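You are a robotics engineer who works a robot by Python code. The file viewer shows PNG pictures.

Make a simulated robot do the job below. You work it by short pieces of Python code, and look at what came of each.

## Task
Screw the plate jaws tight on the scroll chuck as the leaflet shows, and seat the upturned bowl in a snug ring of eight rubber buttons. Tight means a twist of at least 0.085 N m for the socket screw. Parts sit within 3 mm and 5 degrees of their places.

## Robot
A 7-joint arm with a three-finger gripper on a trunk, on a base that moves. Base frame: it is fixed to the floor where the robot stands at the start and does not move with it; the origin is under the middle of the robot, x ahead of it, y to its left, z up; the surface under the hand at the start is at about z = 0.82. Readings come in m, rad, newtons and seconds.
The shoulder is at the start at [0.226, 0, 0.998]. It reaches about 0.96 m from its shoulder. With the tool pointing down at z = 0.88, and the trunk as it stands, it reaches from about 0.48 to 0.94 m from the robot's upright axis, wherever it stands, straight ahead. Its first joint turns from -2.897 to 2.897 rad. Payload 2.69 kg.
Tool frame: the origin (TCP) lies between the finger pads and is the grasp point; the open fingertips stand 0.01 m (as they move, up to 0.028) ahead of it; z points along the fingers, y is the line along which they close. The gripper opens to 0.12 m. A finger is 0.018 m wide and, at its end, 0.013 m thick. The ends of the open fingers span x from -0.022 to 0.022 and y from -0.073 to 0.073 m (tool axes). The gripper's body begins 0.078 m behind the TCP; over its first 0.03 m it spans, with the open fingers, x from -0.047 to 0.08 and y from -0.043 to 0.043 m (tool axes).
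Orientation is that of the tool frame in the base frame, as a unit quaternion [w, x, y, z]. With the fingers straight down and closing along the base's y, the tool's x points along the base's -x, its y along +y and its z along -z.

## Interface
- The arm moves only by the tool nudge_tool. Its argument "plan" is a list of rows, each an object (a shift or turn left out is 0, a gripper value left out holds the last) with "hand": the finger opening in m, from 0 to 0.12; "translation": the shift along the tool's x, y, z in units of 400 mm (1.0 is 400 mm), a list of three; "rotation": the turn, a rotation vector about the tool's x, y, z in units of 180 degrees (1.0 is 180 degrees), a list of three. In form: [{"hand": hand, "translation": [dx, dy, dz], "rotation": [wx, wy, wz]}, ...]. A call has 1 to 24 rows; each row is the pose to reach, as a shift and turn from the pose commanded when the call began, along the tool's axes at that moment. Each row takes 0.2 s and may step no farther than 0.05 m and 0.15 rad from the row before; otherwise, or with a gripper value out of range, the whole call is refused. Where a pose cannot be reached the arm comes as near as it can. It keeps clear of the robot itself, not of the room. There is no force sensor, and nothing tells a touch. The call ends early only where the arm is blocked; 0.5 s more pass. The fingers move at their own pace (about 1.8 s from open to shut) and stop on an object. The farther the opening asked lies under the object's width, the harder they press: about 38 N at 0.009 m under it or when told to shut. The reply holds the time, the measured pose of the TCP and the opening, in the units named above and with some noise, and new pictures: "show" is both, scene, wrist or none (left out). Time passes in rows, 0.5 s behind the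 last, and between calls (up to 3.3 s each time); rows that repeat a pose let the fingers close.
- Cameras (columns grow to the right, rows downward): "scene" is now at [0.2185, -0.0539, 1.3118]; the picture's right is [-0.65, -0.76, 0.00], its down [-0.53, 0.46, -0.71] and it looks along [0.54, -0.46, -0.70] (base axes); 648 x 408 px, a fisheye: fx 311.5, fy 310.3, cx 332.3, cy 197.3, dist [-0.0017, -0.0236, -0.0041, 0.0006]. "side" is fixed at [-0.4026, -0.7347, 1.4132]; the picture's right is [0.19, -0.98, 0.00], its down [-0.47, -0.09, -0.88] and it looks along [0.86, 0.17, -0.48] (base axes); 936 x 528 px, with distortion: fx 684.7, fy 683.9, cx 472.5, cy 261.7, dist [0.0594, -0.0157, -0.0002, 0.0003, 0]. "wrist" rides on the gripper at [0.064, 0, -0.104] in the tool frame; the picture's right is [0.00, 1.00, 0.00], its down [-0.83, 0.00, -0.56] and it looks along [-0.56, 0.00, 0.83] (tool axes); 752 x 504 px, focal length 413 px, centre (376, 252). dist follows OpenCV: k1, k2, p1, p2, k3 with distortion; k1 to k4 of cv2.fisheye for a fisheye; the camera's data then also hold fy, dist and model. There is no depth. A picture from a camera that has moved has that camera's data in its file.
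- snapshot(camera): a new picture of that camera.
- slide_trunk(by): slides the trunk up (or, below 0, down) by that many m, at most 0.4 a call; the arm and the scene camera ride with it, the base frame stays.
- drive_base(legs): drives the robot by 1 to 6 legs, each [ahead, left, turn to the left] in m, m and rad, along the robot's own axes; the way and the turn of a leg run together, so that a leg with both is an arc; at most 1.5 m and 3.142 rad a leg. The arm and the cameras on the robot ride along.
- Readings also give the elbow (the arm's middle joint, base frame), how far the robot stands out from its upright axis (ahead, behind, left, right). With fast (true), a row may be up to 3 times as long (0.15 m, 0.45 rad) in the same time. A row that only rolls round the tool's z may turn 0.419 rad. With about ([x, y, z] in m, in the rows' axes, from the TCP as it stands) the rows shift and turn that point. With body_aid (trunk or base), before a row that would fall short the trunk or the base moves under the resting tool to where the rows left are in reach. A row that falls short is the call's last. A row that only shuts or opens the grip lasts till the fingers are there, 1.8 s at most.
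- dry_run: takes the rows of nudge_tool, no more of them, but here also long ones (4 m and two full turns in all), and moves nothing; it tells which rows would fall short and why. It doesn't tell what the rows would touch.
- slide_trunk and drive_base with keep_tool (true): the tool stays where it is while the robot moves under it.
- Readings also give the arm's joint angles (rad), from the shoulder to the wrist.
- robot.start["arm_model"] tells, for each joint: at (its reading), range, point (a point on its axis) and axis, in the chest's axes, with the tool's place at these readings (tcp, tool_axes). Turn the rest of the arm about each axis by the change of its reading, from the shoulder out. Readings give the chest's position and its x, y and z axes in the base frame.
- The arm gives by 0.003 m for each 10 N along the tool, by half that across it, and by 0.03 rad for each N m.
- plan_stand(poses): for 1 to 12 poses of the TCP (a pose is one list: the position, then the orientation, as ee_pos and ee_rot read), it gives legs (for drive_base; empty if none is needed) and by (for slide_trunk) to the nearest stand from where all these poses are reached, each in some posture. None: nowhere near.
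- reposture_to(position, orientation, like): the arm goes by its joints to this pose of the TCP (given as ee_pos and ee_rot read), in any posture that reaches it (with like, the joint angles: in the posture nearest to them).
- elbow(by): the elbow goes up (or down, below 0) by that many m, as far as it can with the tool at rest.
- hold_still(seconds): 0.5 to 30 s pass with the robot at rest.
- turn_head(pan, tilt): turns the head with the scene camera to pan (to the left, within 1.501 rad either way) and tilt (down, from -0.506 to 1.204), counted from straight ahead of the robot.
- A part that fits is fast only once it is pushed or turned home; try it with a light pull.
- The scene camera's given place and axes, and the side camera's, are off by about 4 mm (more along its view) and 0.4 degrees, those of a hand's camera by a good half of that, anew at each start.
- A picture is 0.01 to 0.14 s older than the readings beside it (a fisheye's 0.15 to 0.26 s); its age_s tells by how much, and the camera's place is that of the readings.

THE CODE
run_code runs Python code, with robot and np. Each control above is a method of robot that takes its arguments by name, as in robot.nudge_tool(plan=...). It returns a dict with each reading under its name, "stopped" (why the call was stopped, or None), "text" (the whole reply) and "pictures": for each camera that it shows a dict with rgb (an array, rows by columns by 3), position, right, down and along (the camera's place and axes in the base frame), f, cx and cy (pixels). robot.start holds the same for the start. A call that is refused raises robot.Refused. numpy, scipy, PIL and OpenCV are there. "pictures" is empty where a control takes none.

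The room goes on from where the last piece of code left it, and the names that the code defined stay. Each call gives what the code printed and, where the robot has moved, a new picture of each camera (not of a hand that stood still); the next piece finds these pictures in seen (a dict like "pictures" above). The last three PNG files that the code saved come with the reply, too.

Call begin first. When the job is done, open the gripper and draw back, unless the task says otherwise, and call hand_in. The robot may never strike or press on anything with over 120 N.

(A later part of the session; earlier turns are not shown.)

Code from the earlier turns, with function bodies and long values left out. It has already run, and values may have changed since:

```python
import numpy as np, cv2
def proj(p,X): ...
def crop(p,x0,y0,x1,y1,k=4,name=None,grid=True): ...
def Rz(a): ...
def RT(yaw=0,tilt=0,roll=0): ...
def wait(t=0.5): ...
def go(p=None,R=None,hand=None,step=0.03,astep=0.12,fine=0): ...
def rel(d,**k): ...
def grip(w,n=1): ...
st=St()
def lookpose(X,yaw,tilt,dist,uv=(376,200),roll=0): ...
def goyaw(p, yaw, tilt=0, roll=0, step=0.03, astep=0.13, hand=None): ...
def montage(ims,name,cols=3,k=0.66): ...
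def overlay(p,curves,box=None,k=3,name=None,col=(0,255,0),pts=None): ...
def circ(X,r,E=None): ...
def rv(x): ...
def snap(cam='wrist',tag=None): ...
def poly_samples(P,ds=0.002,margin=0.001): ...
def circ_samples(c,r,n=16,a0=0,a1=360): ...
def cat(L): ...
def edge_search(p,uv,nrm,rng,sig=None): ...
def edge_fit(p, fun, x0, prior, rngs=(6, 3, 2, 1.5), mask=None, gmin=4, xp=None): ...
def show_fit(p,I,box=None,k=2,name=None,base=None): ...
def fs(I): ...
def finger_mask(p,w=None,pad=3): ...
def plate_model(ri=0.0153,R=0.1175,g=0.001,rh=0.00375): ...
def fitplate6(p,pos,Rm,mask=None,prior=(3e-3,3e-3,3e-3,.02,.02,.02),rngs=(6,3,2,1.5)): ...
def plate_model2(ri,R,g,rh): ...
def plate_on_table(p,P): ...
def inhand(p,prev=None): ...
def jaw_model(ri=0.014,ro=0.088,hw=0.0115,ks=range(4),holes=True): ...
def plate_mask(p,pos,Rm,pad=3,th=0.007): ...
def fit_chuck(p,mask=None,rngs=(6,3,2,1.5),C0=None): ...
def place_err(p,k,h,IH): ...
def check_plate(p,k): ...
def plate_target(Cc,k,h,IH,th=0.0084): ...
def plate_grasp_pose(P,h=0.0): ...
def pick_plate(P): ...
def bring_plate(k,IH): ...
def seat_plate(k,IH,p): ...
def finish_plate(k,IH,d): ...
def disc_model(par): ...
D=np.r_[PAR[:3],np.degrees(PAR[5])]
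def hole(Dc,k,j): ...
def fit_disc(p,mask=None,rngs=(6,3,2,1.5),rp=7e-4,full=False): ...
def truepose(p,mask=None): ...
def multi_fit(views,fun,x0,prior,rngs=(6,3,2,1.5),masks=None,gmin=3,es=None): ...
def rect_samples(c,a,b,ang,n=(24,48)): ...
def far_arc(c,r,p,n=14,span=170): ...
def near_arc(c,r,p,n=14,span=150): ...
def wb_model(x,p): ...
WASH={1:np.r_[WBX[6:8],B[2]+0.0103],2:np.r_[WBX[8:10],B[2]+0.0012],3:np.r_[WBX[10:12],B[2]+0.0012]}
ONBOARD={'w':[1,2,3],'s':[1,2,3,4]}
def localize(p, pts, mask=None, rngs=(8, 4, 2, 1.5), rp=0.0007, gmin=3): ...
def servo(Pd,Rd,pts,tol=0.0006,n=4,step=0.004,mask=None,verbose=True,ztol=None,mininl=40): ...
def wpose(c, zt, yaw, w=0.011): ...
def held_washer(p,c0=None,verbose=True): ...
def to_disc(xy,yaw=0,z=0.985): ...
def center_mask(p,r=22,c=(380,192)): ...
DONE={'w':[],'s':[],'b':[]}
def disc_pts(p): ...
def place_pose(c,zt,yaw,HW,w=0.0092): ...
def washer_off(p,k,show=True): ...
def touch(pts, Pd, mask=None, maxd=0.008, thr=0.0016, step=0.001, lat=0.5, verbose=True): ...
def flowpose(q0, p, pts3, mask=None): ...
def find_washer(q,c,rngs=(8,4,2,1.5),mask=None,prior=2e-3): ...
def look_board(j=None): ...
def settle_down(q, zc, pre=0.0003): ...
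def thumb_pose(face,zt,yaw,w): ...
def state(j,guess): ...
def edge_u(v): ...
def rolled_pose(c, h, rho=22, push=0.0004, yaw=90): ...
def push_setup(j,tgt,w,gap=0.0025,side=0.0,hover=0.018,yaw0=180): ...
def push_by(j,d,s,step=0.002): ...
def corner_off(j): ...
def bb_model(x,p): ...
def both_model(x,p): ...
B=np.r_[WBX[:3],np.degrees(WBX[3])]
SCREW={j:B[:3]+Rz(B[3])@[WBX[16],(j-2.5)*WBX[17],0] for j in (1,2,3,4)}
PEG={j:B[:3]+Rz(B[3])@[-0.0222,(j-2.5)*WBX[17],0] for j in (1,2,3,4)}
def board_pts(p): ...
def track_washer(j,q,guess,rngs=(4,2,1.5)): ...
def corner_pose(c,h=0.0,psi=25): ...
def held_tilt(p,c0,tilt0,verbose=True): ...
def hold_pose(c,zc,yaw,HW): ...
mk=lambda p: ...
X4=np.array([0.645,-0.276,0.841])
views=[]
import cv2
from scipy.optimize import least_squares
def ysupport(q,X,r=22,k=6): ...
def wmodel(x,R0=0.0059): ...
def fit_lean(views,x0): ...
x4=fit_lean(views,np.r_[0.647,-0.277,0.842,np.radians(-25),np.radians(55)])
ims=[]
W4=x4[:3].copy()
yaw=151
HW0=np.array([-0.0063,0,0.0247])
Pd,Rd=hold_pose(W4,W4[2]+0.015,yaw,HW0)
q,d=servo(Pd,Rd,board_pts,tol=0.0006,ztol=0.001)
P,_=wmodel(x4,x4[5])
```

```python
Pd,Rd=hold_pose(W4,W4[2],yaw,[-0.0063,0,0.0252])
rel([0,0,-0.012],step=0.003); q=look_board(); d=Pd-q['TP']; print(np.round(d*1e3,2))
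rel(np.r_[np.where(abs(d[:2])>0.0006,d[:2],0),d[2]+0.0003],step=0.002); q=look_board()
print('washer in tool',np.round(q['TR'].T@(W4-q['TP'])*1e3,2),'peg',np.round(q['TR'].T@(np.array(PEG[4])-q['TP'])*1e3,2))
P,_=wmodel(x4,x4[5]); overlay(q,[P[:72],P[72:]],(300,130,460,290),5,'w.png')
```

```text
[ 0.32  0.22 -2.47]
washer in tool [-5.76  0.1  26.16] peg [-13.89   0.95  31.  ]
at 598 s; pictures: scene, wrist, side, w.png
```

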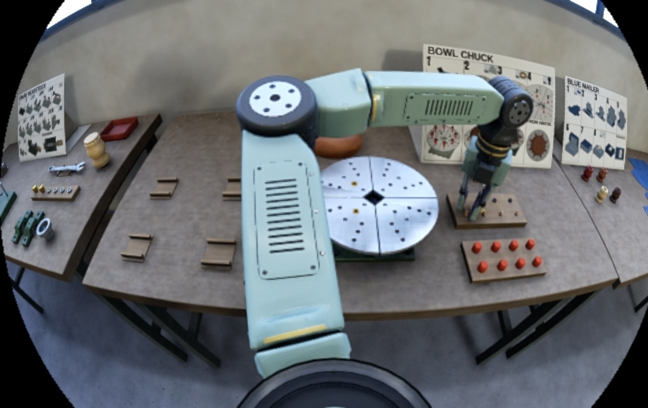

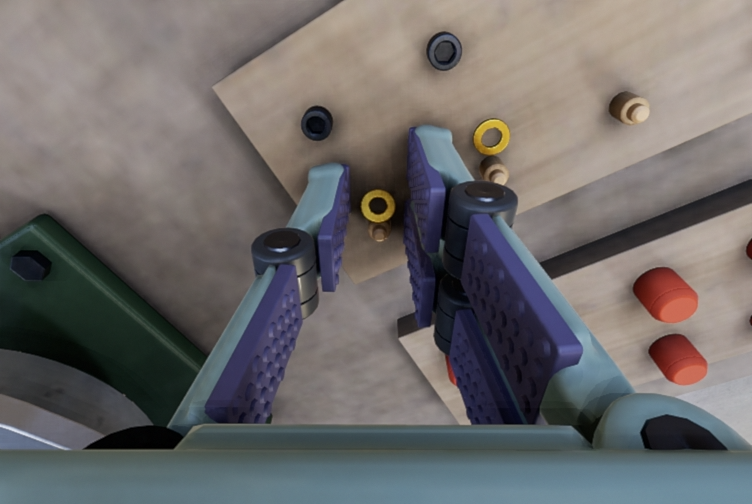

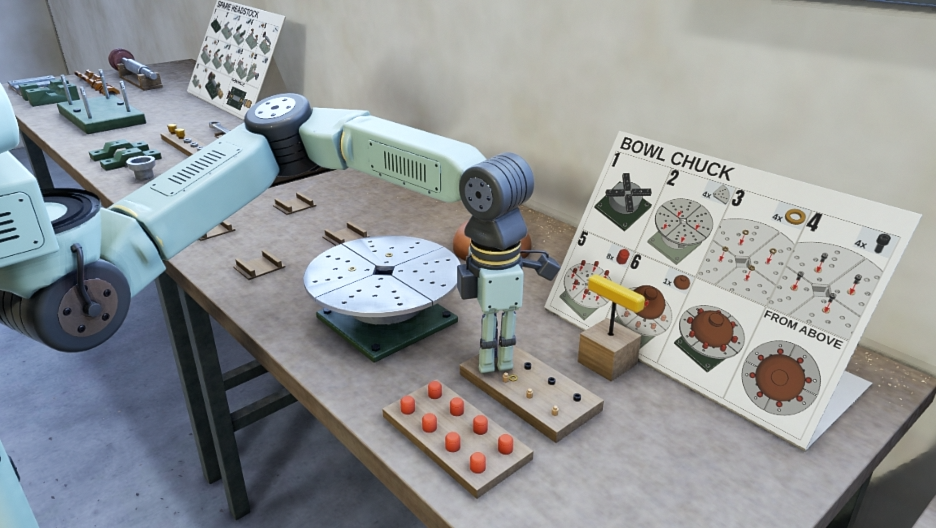

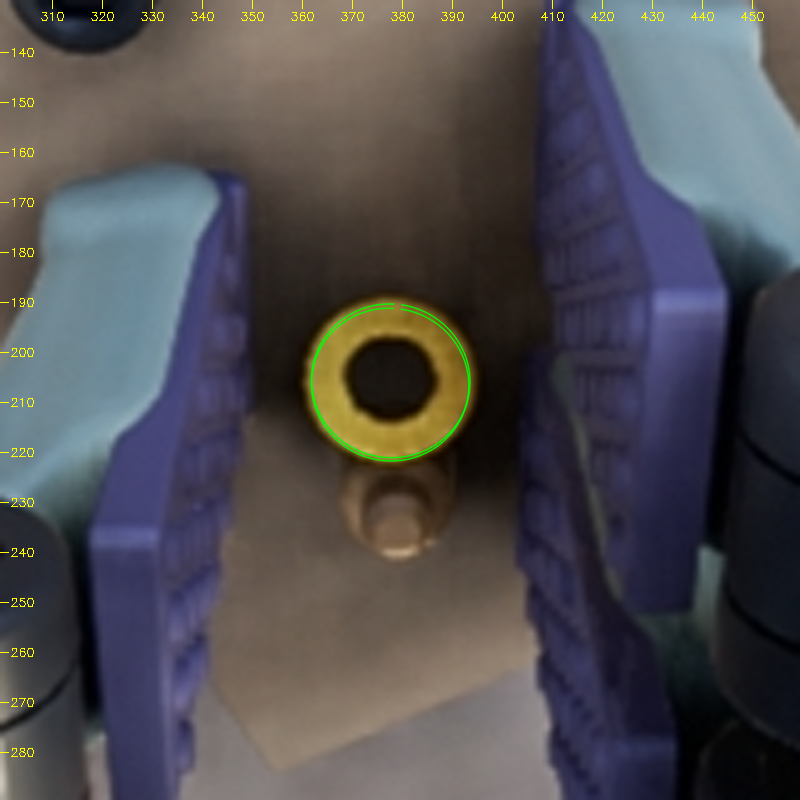

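```python
rel([0,0,-0.0011]); q=look_board(); c=q['TR'].T@(W4-q['TP']); print('washer in tool',np.round(c*1e3,2))
ims=[]
assert c[2]<0.0262 and abs(c[1])<0.0009 and -0.0075<c[0]<-0.005
grip(0.0145); grip(0.009); wait(); p=snap(); ims.append(crop(p,330,150,430,260,5,None,False)); x,I=held_tilt(p,c,-43)
rel(st.cR@[0.001,0,0]+[0,0,0.002],step=0.001); wait(); p=snap(); ims.append(crop(p,330,150,430,260,5,None,False)); x,I=held_tilt(p,c,-43)
rel([0,0,0.016],step=0.003); wait(1); p=snap(); ims.append(crop(p,330,150,430,260,5,None,False)); x,I=held_tilt(p,c,-43)
montage(ims,'m.png',3,1.0)
```

```text
washer in tool [-5.79  0.03 25.24]
washer in hand [-6.49  0.07 25.14] tilt [ -0.2 -42.4] n 44/44 inl 42 med 0.20 sd [ 0.2   0.06  0.38 44.39 34.17] w 0.0116
washer in hand [-6.48  0.06 25.13] tilt [ -0.2 -42.4] n 44/44 inl 42 med 0.20 sd [ 0.21  0.06  0.38 44.55 34.29] w 0.0116
washer in hand [-6.51  0.04 25.2 ] tilt [ -0.3 -43.9] n 44/44 inl 44 med 0.14 sd [ 0.2   0.06  0.38 41.86 32.02] w 0.0116
at 605 s; pictures: scene, wrist, side, m.png
```

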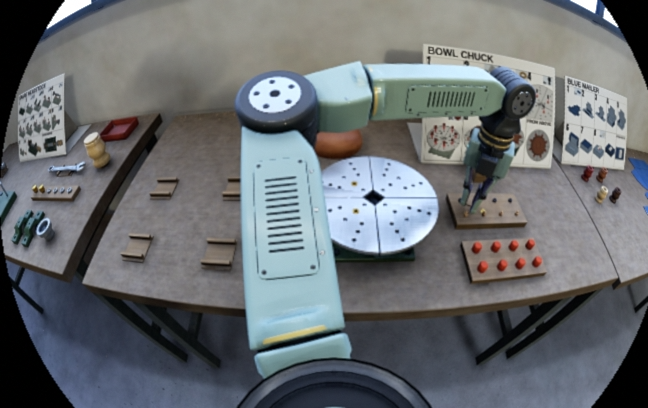

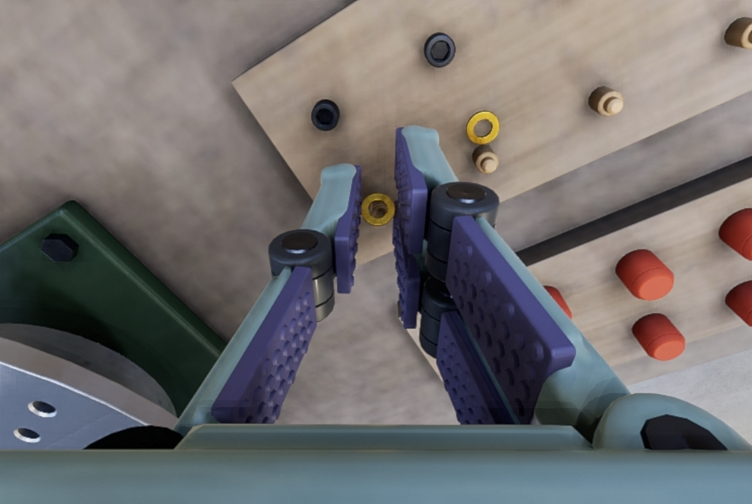

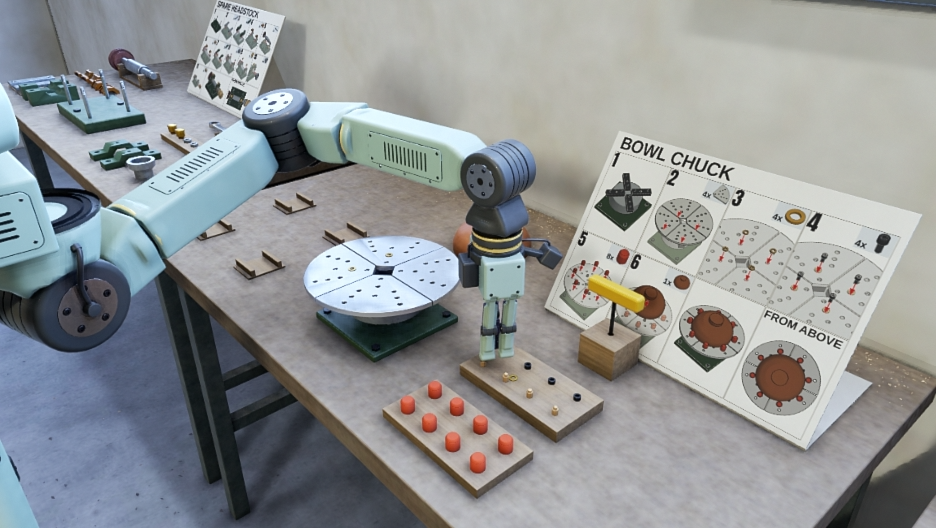

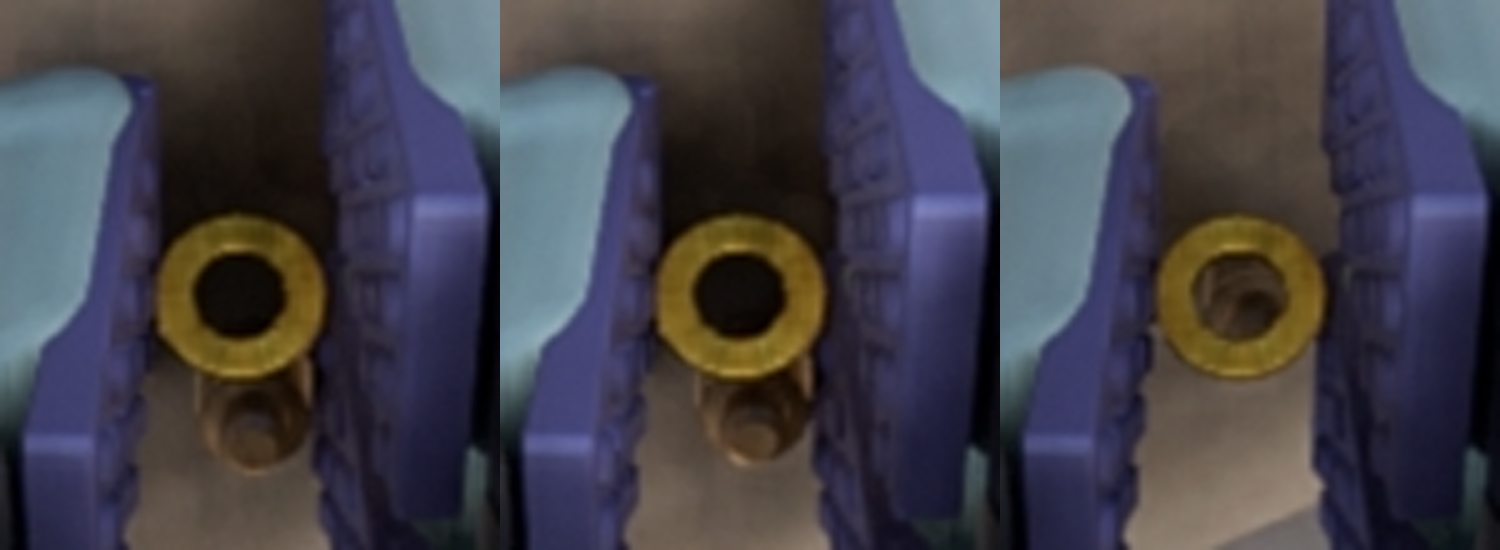

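```python
HW=np.array([-0.0065,0.00005,0.0252]); h=hole(D,2,1)
rel([0,0,0.095],step=0.015)
Pd,Rd=hold_pose(h,D[2]+0.040,180,HW); goyaw(Pd,180,0,0,step=0.02)
Pd,Rd=hold_pose(h+[0.0018,0,0],D[2]+0.012,180,HW); go(Pd,Rd,step=0.008)
q,d=servo(Pd,Rd,disc_pts,tol=0.0007,ztol=0.001,mask=mk,n=2)
Pd,Rd=hold_pose(h+[0.0018,0,0],D[2]+0.0065,180,HW); rel(Pd-q['TP'],step=0.003)
q,d=servo(Pd,Rd,disc_pts,tol=0.0006,ztol=0.001,mask=mk,n=3)
x,I=held_tilt(q,HW,-43)
print('washer - hole',np.round((q['TP']+q['TR']@x[:3]-h)*1e3,2))
overlay(q,[circ(h,0.0033)],(300,130,460,290),5,'w.png')
```

```text
servo need [ 2.    0.86 -1.21] [0.25 0.23 0.14] inl 274 / 398 e [ 0.5  0.  -1.1]
  servo need [-0.62  0.88  0.33] [0.18 0.15 0.22] inl 278 / 408 e [-0.7 -1.   1.5]
  servo need [ 0.49 -1.01  0.43] [0.09 0.24 0.24] inl 278 / 408 e [-0.2 -0.7 -0.2]
  servo need [-1.62 -0.06 -0.43] [0.17 0.15 0.25] inl 263 / 393 e [-0.5  0.5 -0.1]
  servo need [ 0.47 -0.08  0.6 ] [0.2  0.18 0.17] inl 275 / 389 e [-0.1  0.1  0.5]
washer in hand [-6.51  0.   25.06] tilt [ -0.3 -40.7] n 44/44 inl 36 med 0.33 sd [ 0.21  0.07  0.38 45.81 38.88] w 0.0116
washer - hole [1.4  0.06 6.02]
at 615 s; pictures: scene, wrist, side, w.png
```

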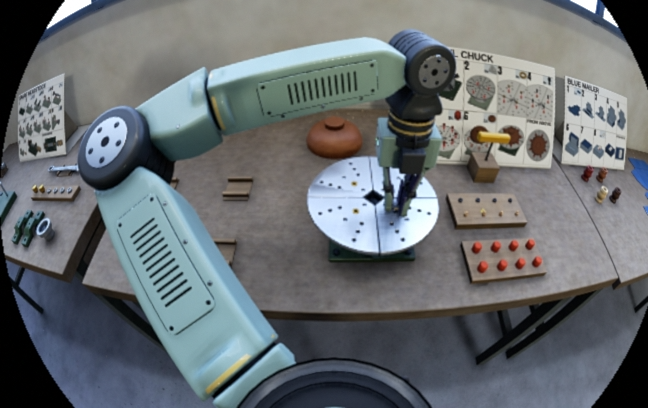

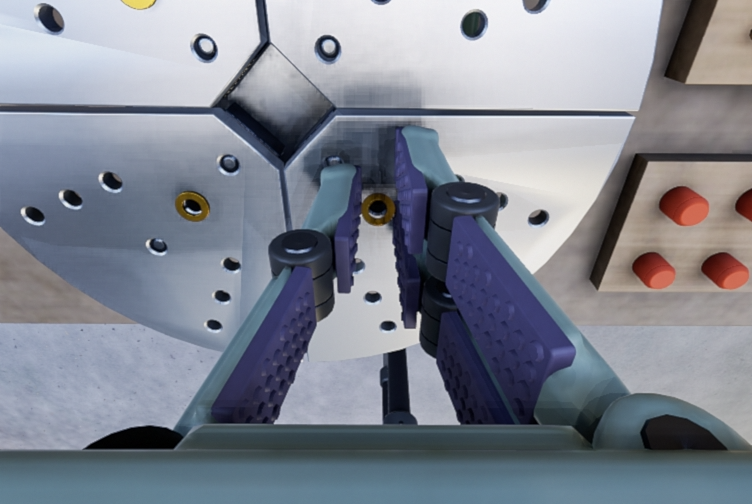

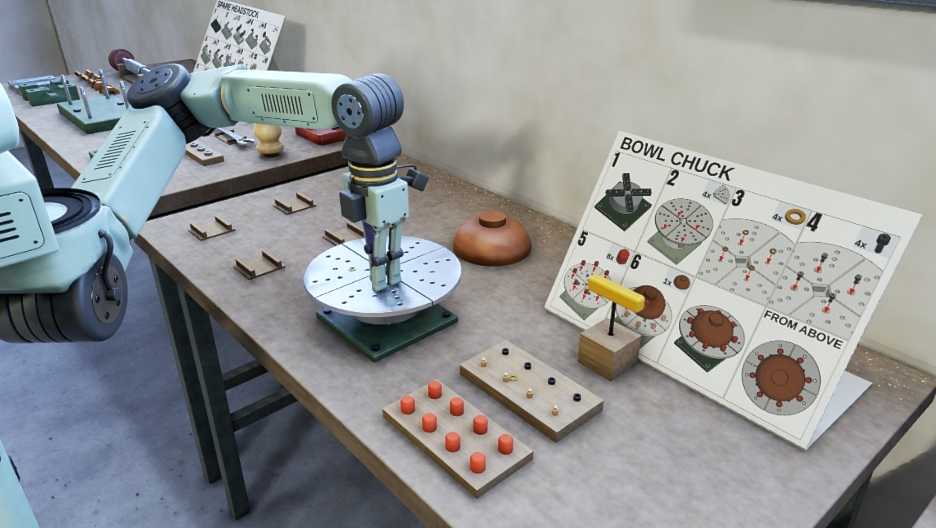

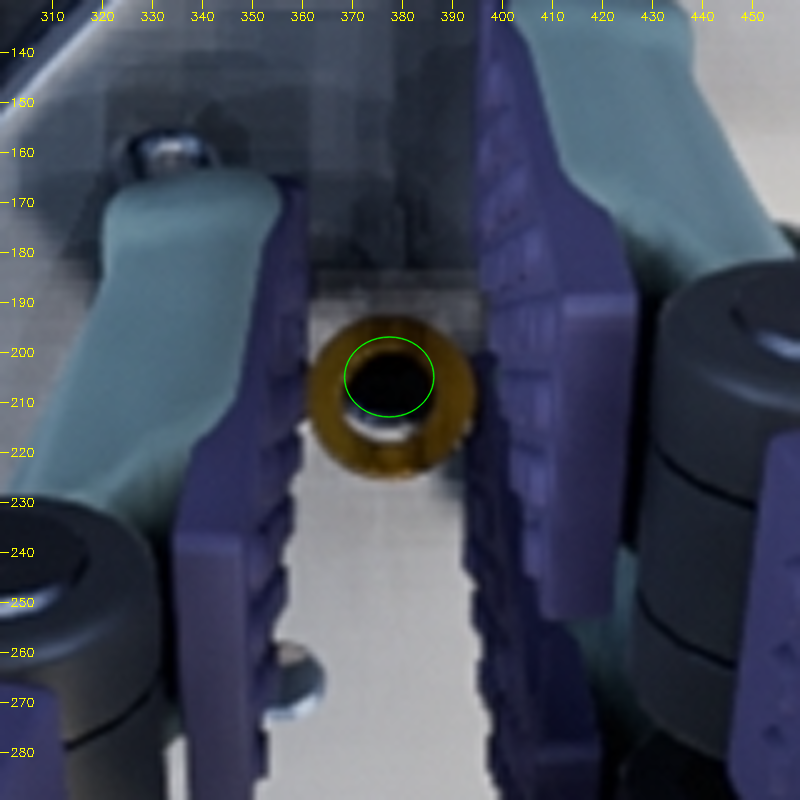

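```python
def lay_down(k,h,HW,tilt,aim,hc):
    ims=[]
    for it in range(5):
        wait(); p=snap(); q=localize(p,disc_pts,mk(p)); x,I=held_tilt(q,HW,tilt)
        e=(q['TP']+q['TR']@x[:3]-h)*1e3; print('washer - hole',np.round(e,2))
        if e[2]<hc+0.6 and abs(e[:2]-aim).max()<0.8: break
        if it==4: print('not there'); return
        dxy=np.where(abs(aim-e[:2])>0.35,(aim-e[:2])*0.8,0)
        rel(np.r_[dxy,min(0,max(hc-e[2],-1.2))]*1e-3,step=0.001)
    ims.append(crop(q,330,150,430,260,5,None,False))
    grip(0.0138); wait(); p=snap(); ims.append(crop(p,330,150,430,260,5,None,False)); print(st.w)
    rel([0,0,0.012],step=0.003); wait(); p=snap(); x,im=washer_off(p,k); ims.append(im)
    montage(ims,'m.png',3,1.0); return x
lay_down(2,h,HW,-42,np.array([1.8,0]),4.6)
```

```text
washer in hand [-6.47  0.   25.06] tilt [ -0.1 -40.1] n 44/44 inl 33 med 0.46 sd [ 0.21  0.07  0.38 46.93 42.13] w 0.0116
washer - hole [1.46 0.05 6.05]
washer in hand [-6.75  0.07 25.09] tilt [ -0.5 -40.1] n 44/44 inl 37 med 0.44 sd [ 0.22  0.07  0.38 47.07 41.67] w 0.0116
washer - hole [ 1.74 -1.04  5.2 ]
washer in hand [-6.54 -0.18 25.23] tilt [ -0.3 -42.7] n 30/44 inl 18 med 0.57 sd [ 0.23  0.11  0.39 48.46 42.26] w 0.0113
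washer - hole [0.69 1.27 4.84]
washer in hand [-6.37 -0.07 25.23] tilt [ -0.2 -42.3] n 33/44 inl 16 med 0.73 sd [ 0.23  0.1   0.39 47.99 44.58] w 0.0113
washer - hole [1.89 0.11 4.9 ]
0.0142
washer 2 off [-0.17 -0.26] n 31/48 inl 15 med 0.74 sd [0.11 0.12]
at 622 s; pictures: scene, wrist, side, m.png
```

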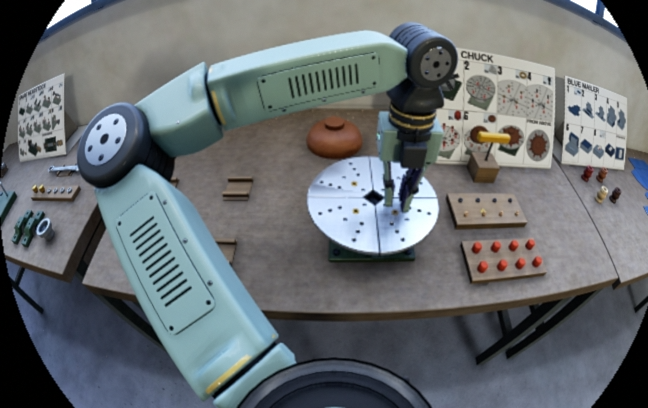

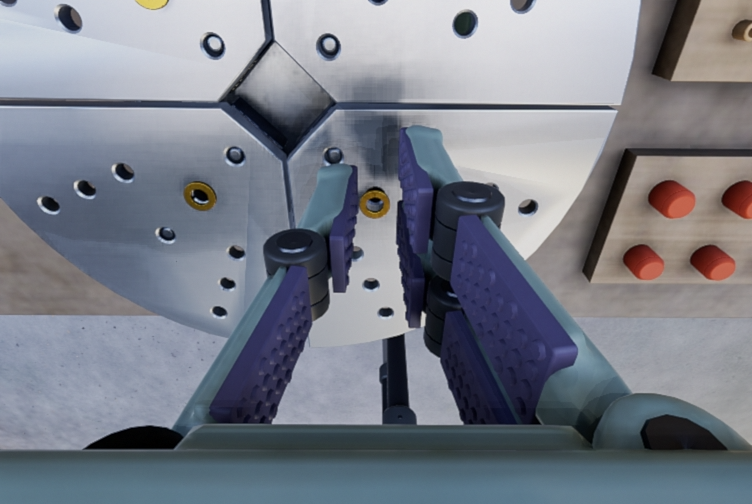

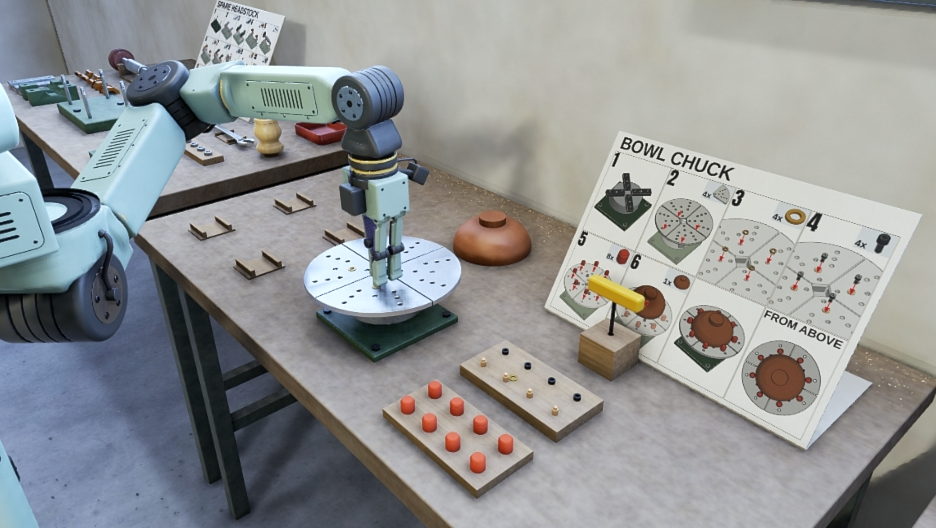

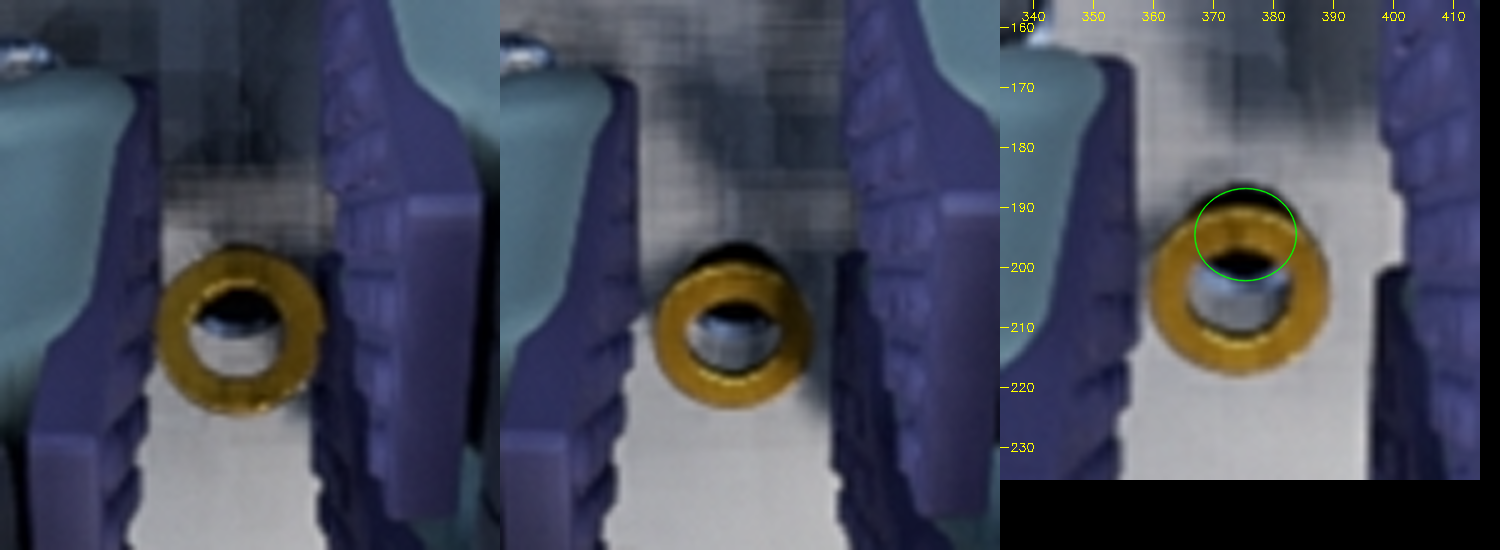

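```python
def ysup(q,X,r=30,k=4,thr=0.22):
    u=proj(q,X).astype(int); im=q['rgb'][max(0,u[1]-r):u[1]+r,u[0]-r:u[0]+r].astype(np.float32)+8; y0=max(0,u[1]-r)
    im=cv2.resize(im,None,fx=k,fy=k,interpolation=cv2.INTER_CUBIC); s=(im[...,1]-im[...,2])/(im[...,1]+im[...,2])
    m=(s>thr).astype(np.uint8); n,lab,stt,cen=cv2.connectedComponentsWithStats(m); m=lab==(1+np.argmax(stt[1:,4]))
    yy,xx=np.nonzero(m); P=np.c_[(xx+0.5)/k-0.5+u[0]-r,(yy+0.5)/k-0.5+y0]
    a=np.linspace(0,2*np.pi,36,endpoint=False); Dn=np.c_[np.cos(a),np.sin(a)]
    return Dn,(P@Dn.T).max(0)
def flat_washer(q,g,z,thr=0.22):
    Dn,s=ysup(q,np.r_[g[:2],z+0.0008],thr=thr)
    r=least_squares(lambda x:(proj(q,wmodel(np.r_[x[:2],z+0.0008,0,0],x[2])[0])@Dn.T).max(0)-s,np.r_[g[:2],0.0058],x_scale=1e-3,loss='soft_l1',f_scale=0.4)
    return np.r_[r.x[:2],z+0.0008],r.x[2],np.abs(r.fun).mean()
def woff(q,k,g=None):
    h=hole(D,k,1); c,r,e=flat_washer(q,h if g is None else g,D[2]); print('plate',k,'washer off',np.round((c-h)[:2]*1e3,2),'r %.2f res %.2f'%(r*1e3,e)); return c
def look_disc(r=24,c=(378,200)):
    wait(); p=snap(); q=localize(p,disc_pts,center_mask(p,r,c)); assert q['I']['inl']>60 and np.linalg.norm(q['e'][:3])<0.004; return q
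DONE['w']=[0,1,2]
q=look_disc(); c=woff(q,2); woff(q,1)
NEST=np.array([0.0003,0.00084,0.0])
def nest_pose(c,zs,yaw,tipz):   # washer centre c in the nest, surface zs at tool z = tipz
    R=RT(yaw); return np.array([c[0],c[1],zs+tipz])-R@NEST,R
Pd,Rd=nest_pose(c,D[2],90,0.038); goyaw(Pd,90,0,0,step=0.01)
q,d=servo(Pd,Rd,disc_pts,tol=0.0006,ztol=0.001,mask=mk,n=3); c=woff(q,2)
overlay(q,[circ(h,0.0033),circ(c,0.006)],(300,130,460,290),5,'w.png')
```

```text
plate 2 washer off [-3.33  0.37] r 5.82 res 0.38
plate 1 washer off [-0.47  0.13] r 5.71 res 0.08
  servo need [ 0.92  1.1  -0.74] [0.03 0.13 0.  ] inl 260 / 433 e [-1.2 -0.4 -0.3]
  servo need [ 0.95 -0.01  0.29] [ 0.09  0.11 -0.03] inl 268 / 431 e [-0.3 -0.1 -0.2]
  servo need [-1.01 -0.12 -0.75] [ 0.19  0.18 -0.01] inl 259 / 437 e [-0.6 -0.2 -0.1]
  servo need [ 0.22 -0.15 -0.51] [0.09 0.27 0.04] inl 267 / 428 e [-0.6 -0.5 -0.4]
plate 2 washer off [-3.22  0.42] r 5.87 res 0.46
at 629 s; pictures: scene, wrist, side, w.png
```

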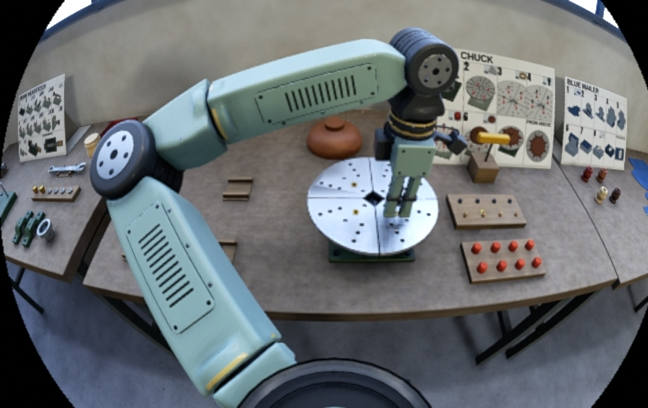

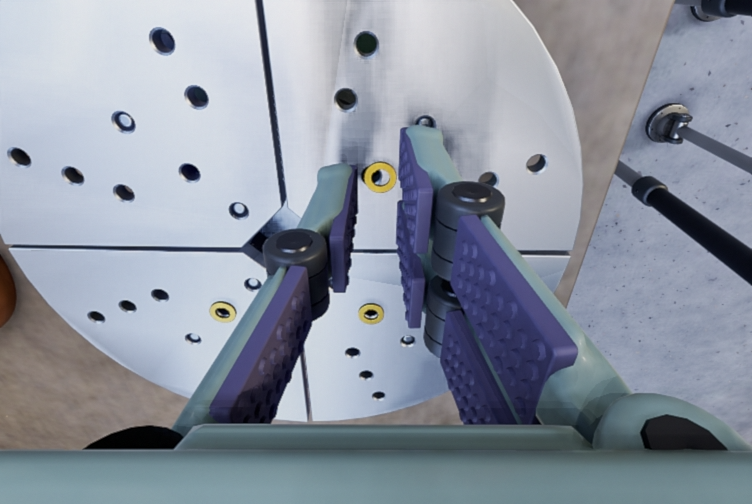

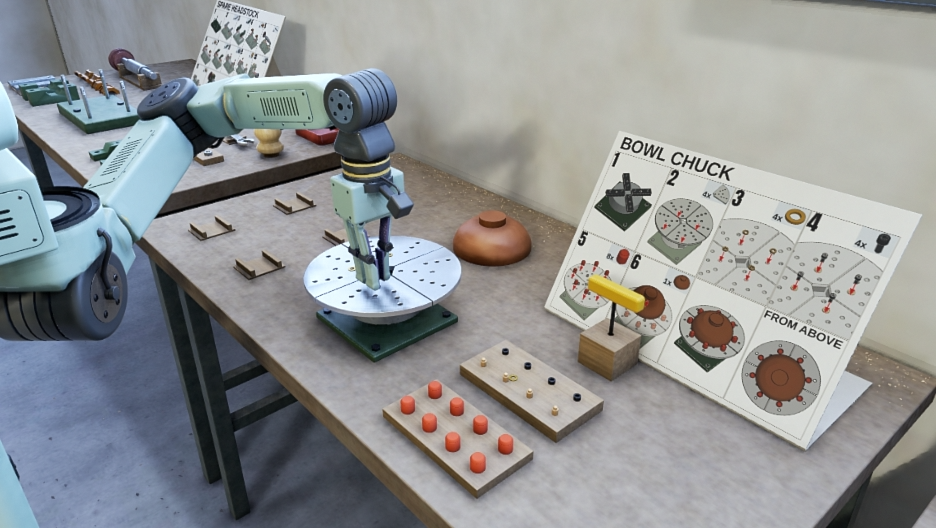

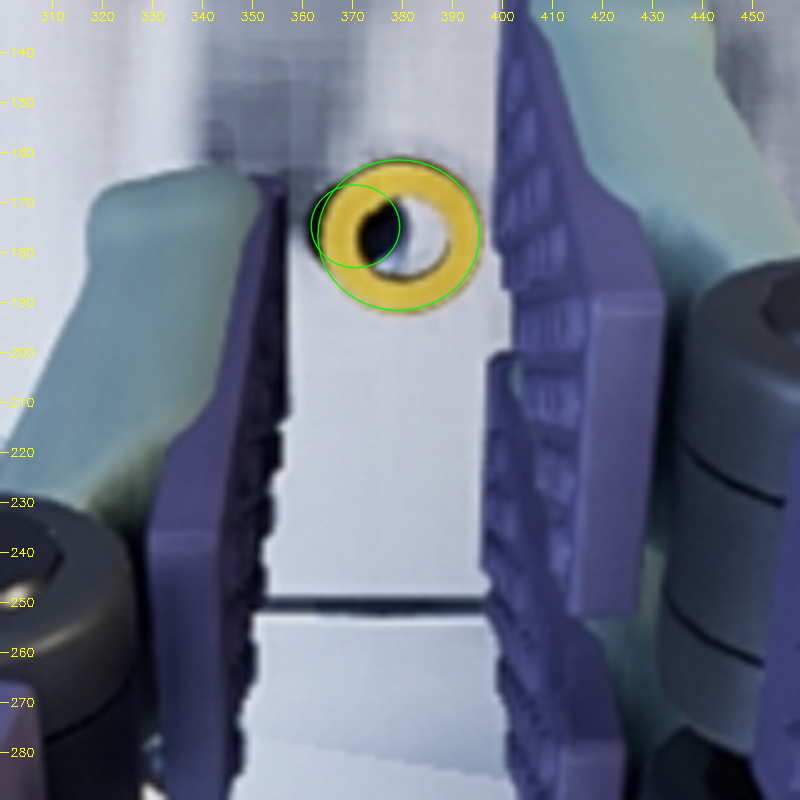

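```python
rel([0,0,-0.007],step=0.003)
Pd,Rd=nest_pose(c,D[2],90,0.029)
q,lag=touch(disc_pts,Pd,mask=mk,maxd=0.0039,thr=0.0012); c=woff(q,2); print('tool z of plate',(q['TP'][2]-D[2])*1e3,lag, 'washer in tool',np.round(q['TR'].T@(c-q['TP'])*1e3,2))
overlay(q,[circ(h,0.0033),circ(c,0.006)],(300,130,460,290),5,'w.png')
```

```text
touch cmd 1.0 real 1.14 lag -0.14 [-0.14  0.18  1.22] 243
  touch cmd 2.0 real 1.50 lag 0.50 [-0.06  0.11  0.86] 244
  touch cmd 3.0 real 1.52 lag 1.48 [-0.08  0.12  0.84] 243
plate 2 washer off [-3.16  0.42] r 5.89 res 0.52
tool z of plate 29.844565191119333 0.0014802004364632415 washer in tool [ 0.37  0.75 29.04]
at 634 s; pictures: scene, wrist, side, w.png
```

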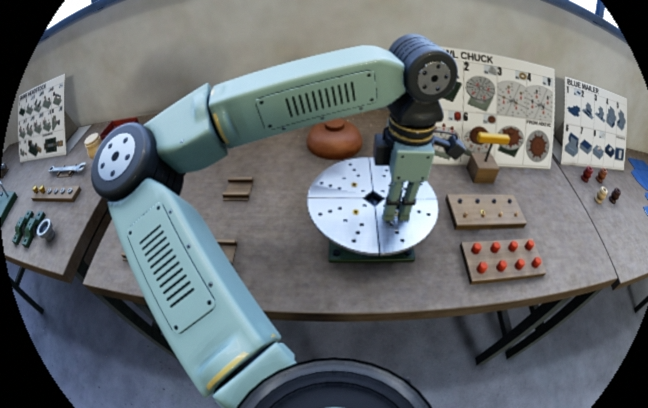

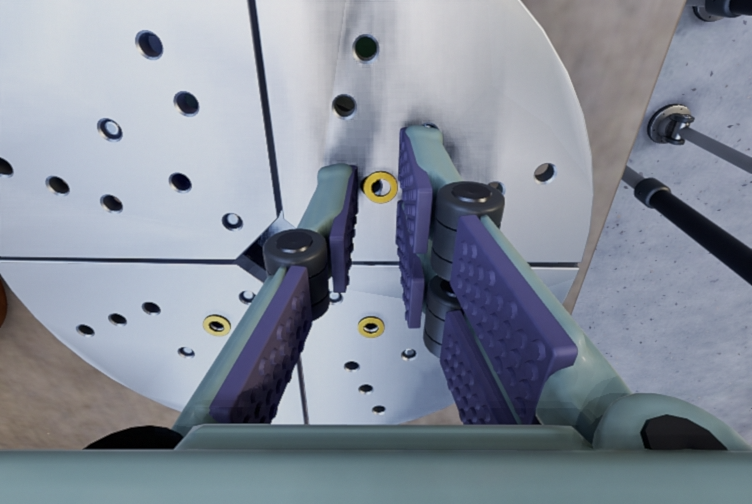

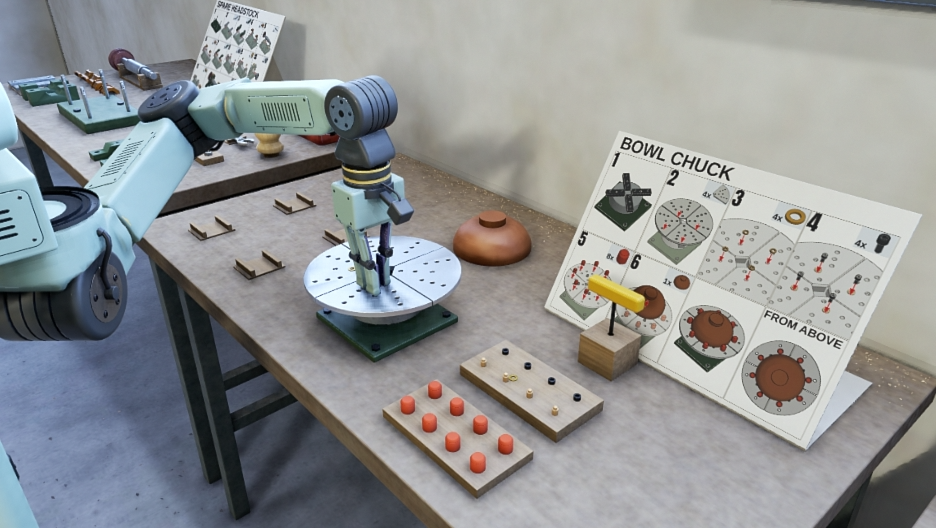

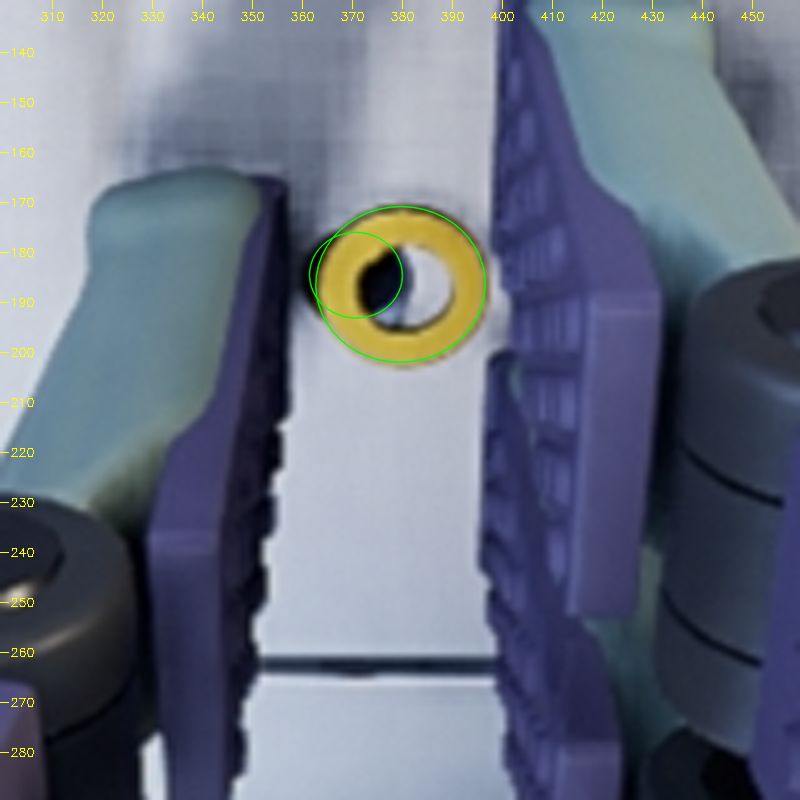

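```python
rel([0.002,0,0],step=0.001)
for i in range(7):
    rel([0.001,0,0],step=0.001); q=look_disc(); c=woff(q,2); print('   in tool',np.round(q['TR'].T@(c-q['TP'])*1e3,2),st.w)
    if c[0]-h[0]>-0.0007: break
overlay(q,[circ(h,0.0033),circ(c,0.006)],(300,130,460,290),5,'w.png')
```

```text
plate 2 washer off [-2.91  0.69] r 5.85 res 0.67
   in tool [ 0.13  2.46 28.88] 0.0136
plate 2 washer off [-2.31  1.25] r 5.77 res 0.57
   in tool [-0.46  2.76 29.21] 0.0141
plate 2 washer off [-2.13  1.23] r 5.68 res 0.64
   in tool [-0.46  3.27 29.21] 0.0141
plate 2 washer off [-1.7   1.18] r 5.58 res 0.67
   in tool [-0.55  3.79 29.46] 0.0141
plate 2 washer off [-1.12  1.12] r 5.56 res 0.66
   in tool [-0.6   3.91 29.46] 0.0141
plate 2 washer off [0.03 1.  ] r 5.55 res 0.69
   in tool [-0.66  3.86 29.73] 0.0141
at 640 s; pictures: scene, wrist, side, w.png
```

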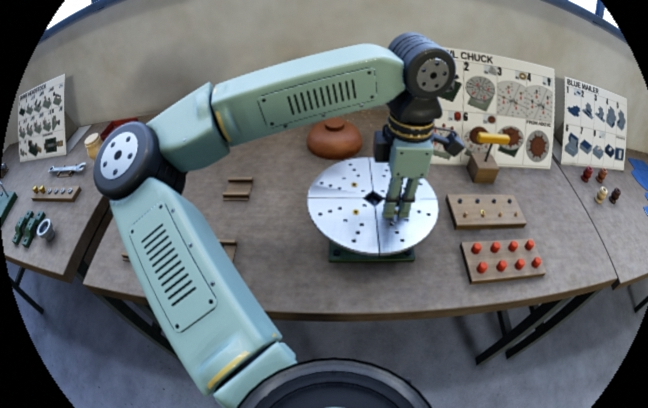

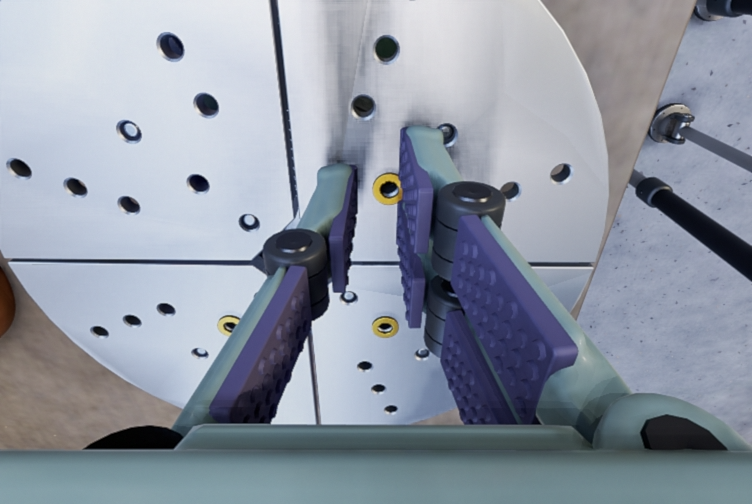

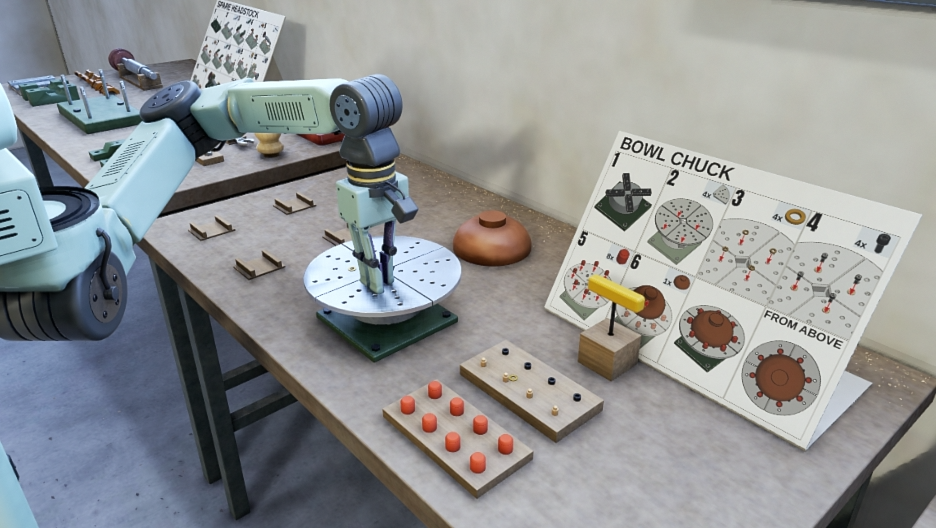

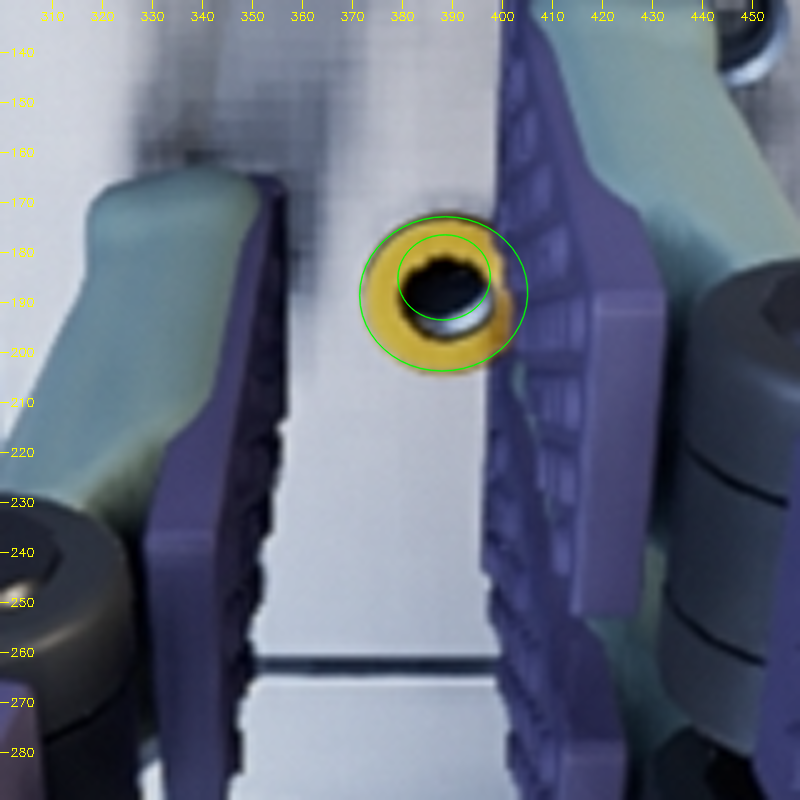

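```python
rel([-0.001,0,0.001],step=0.001); rel([-0.002,0,0.002],step=0.001); rel([-0.002,0,0.012],step=0.004)
q=look_disc(); c=woff(q,2); woff(q,1); woff(q,0)
overlay(q,[circ(h,0.0033),circ(c,0.006)],(300,130,460,290),5,'w.png')
```

```text
plate 2 washer off [-1.3   0.78] r 5.70 res 0.09
plate 1 washer off [-0.4   0.32] r 5.34 res 0.12
plate 0 washer off [2.47 2.31] r -1.63 res 1.03
at 644 s; pictures: scene, wrist, side, w.png
```

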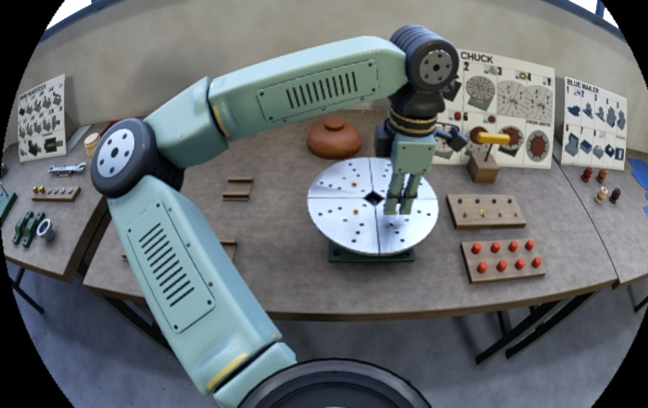

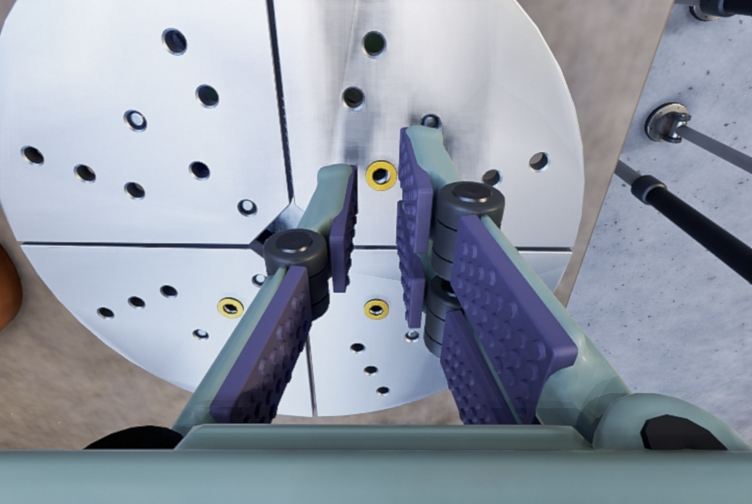

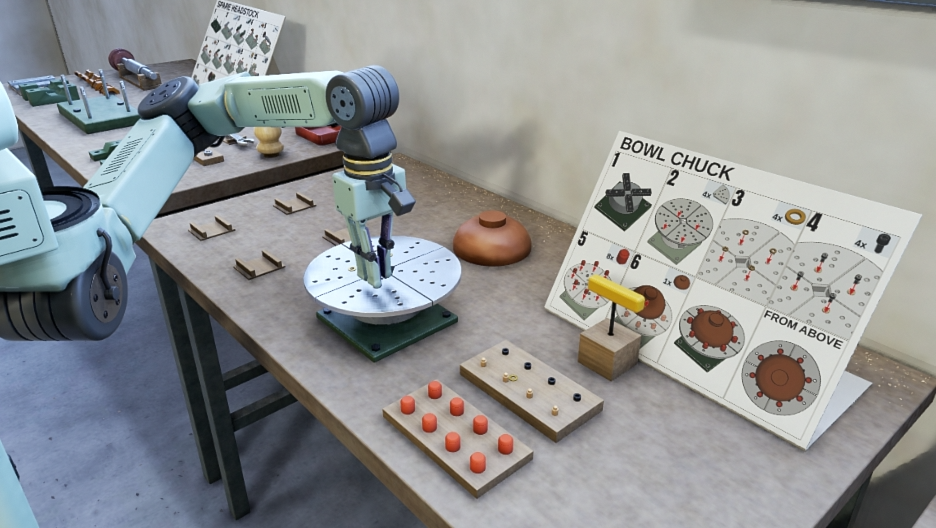

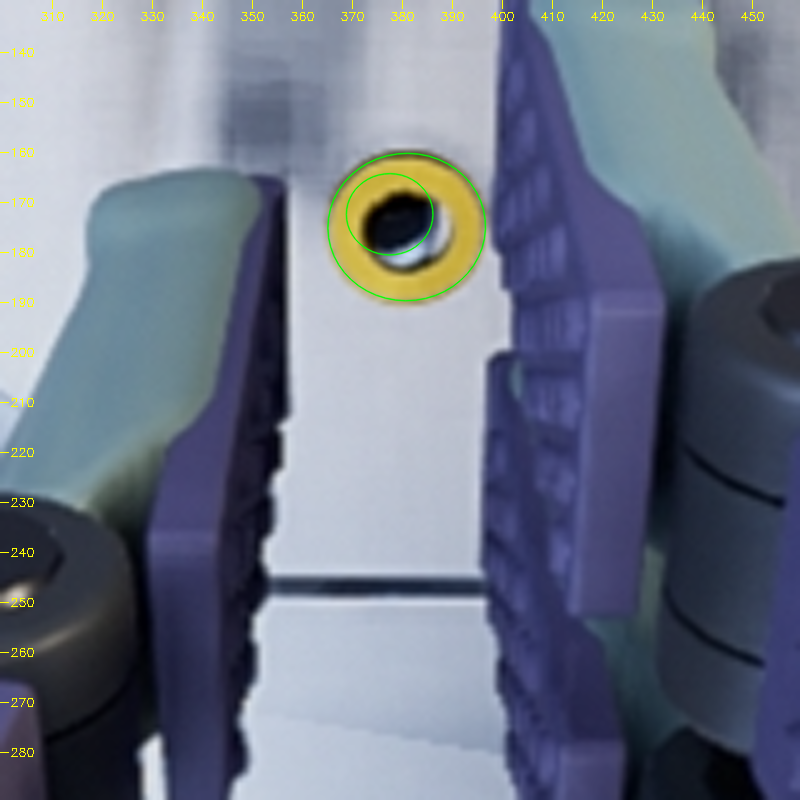

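```python
rel([0,0,0.03],step=0.01)
goyaw(np.array([0.655,-0.32,0.975]),180,0,0,step=0.03,hand=0.017)
go(np.array([0.655,-0.32,0.905]),RT(180),step=0.015)
q=look_board(); track_washer(3,q,WASH[3]); print(PEG[3],PEG[2],SCREW[3])
ONBOARD['w']=[]
c=WASH[3]; d=np.array([0.12,-1,0]); d/=np.linalg.norm(d); yaw=np.degrees(np.arctan2(-d[0],d[1]))%360; print(yaw)
w=0.017; face=c-d*(0.006+0.002)+RT(yaw)@[0.0052,0,0]
Pd,Rd=thumb_pose(face,B[2]+0.019,yaw,w); goyaw(Pd,yaw,0,0,step=0.01,hand=w); q,e=servo(Pd,Rd,board_pts,tol=0.0007,ztol=0.002)
for n,X in [('peg3',PEG[3]),('peg2',PEG[2]),('screw3',SCREW[3]),('screw2',SCREW[2]),('washer',WASH[3])]: print(n,np.round(q['TR'].T@(np.array(X)-q['TP'])*1e3,1))
```

```text
washer 3 [ 0.6497 -0.3208  0.8371] n 52/52 inl 51 med 0.16 sd [0.06 0.07]
[ 0.6394 -0.3171  0.8358] [ 0.6392 -0.3611  0.8358] [ 0.6817 -0.3173  0.8358]
186.84277341263092
  servo need [ 0.49 -1.08  0.99] [-0.16  0.17 -0.03] inl 242 / 256 e [-0.1 -0.1  0.2]
  servo need [-0.62  0.76 -0.04] [-0.09  0.13  0.02] inl 236 / 257 e [-0.3  0.3 -0.4]
  servo need [-0.46  0.83 -1.05] [-0.11  0.27 -0.03] inl 254 / 256 e [-0.5  0.5  0.3]
  servo need [ 0.45 -1.19  1.01] [-0.09  0.13  0.  ] inl 237 / 256 e [1.2 0.3 0.8]
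  servo need [ 0.45 -0.14 -0.06] [-0.12  0.19 -0.04] inl 243 / 254 e [ 0.9  1.1 -0.3]
peg3 [-14.7  -5.4  46.1]
peg2 [-20.2  38.3  46.1]
screw3 [27.3 -0.1 46.3]
screw2 [21.8 43.6 46.2]
washer [-4.9 -0.4 44.9]
at 656 s; pictures: scene, wrist, side
```

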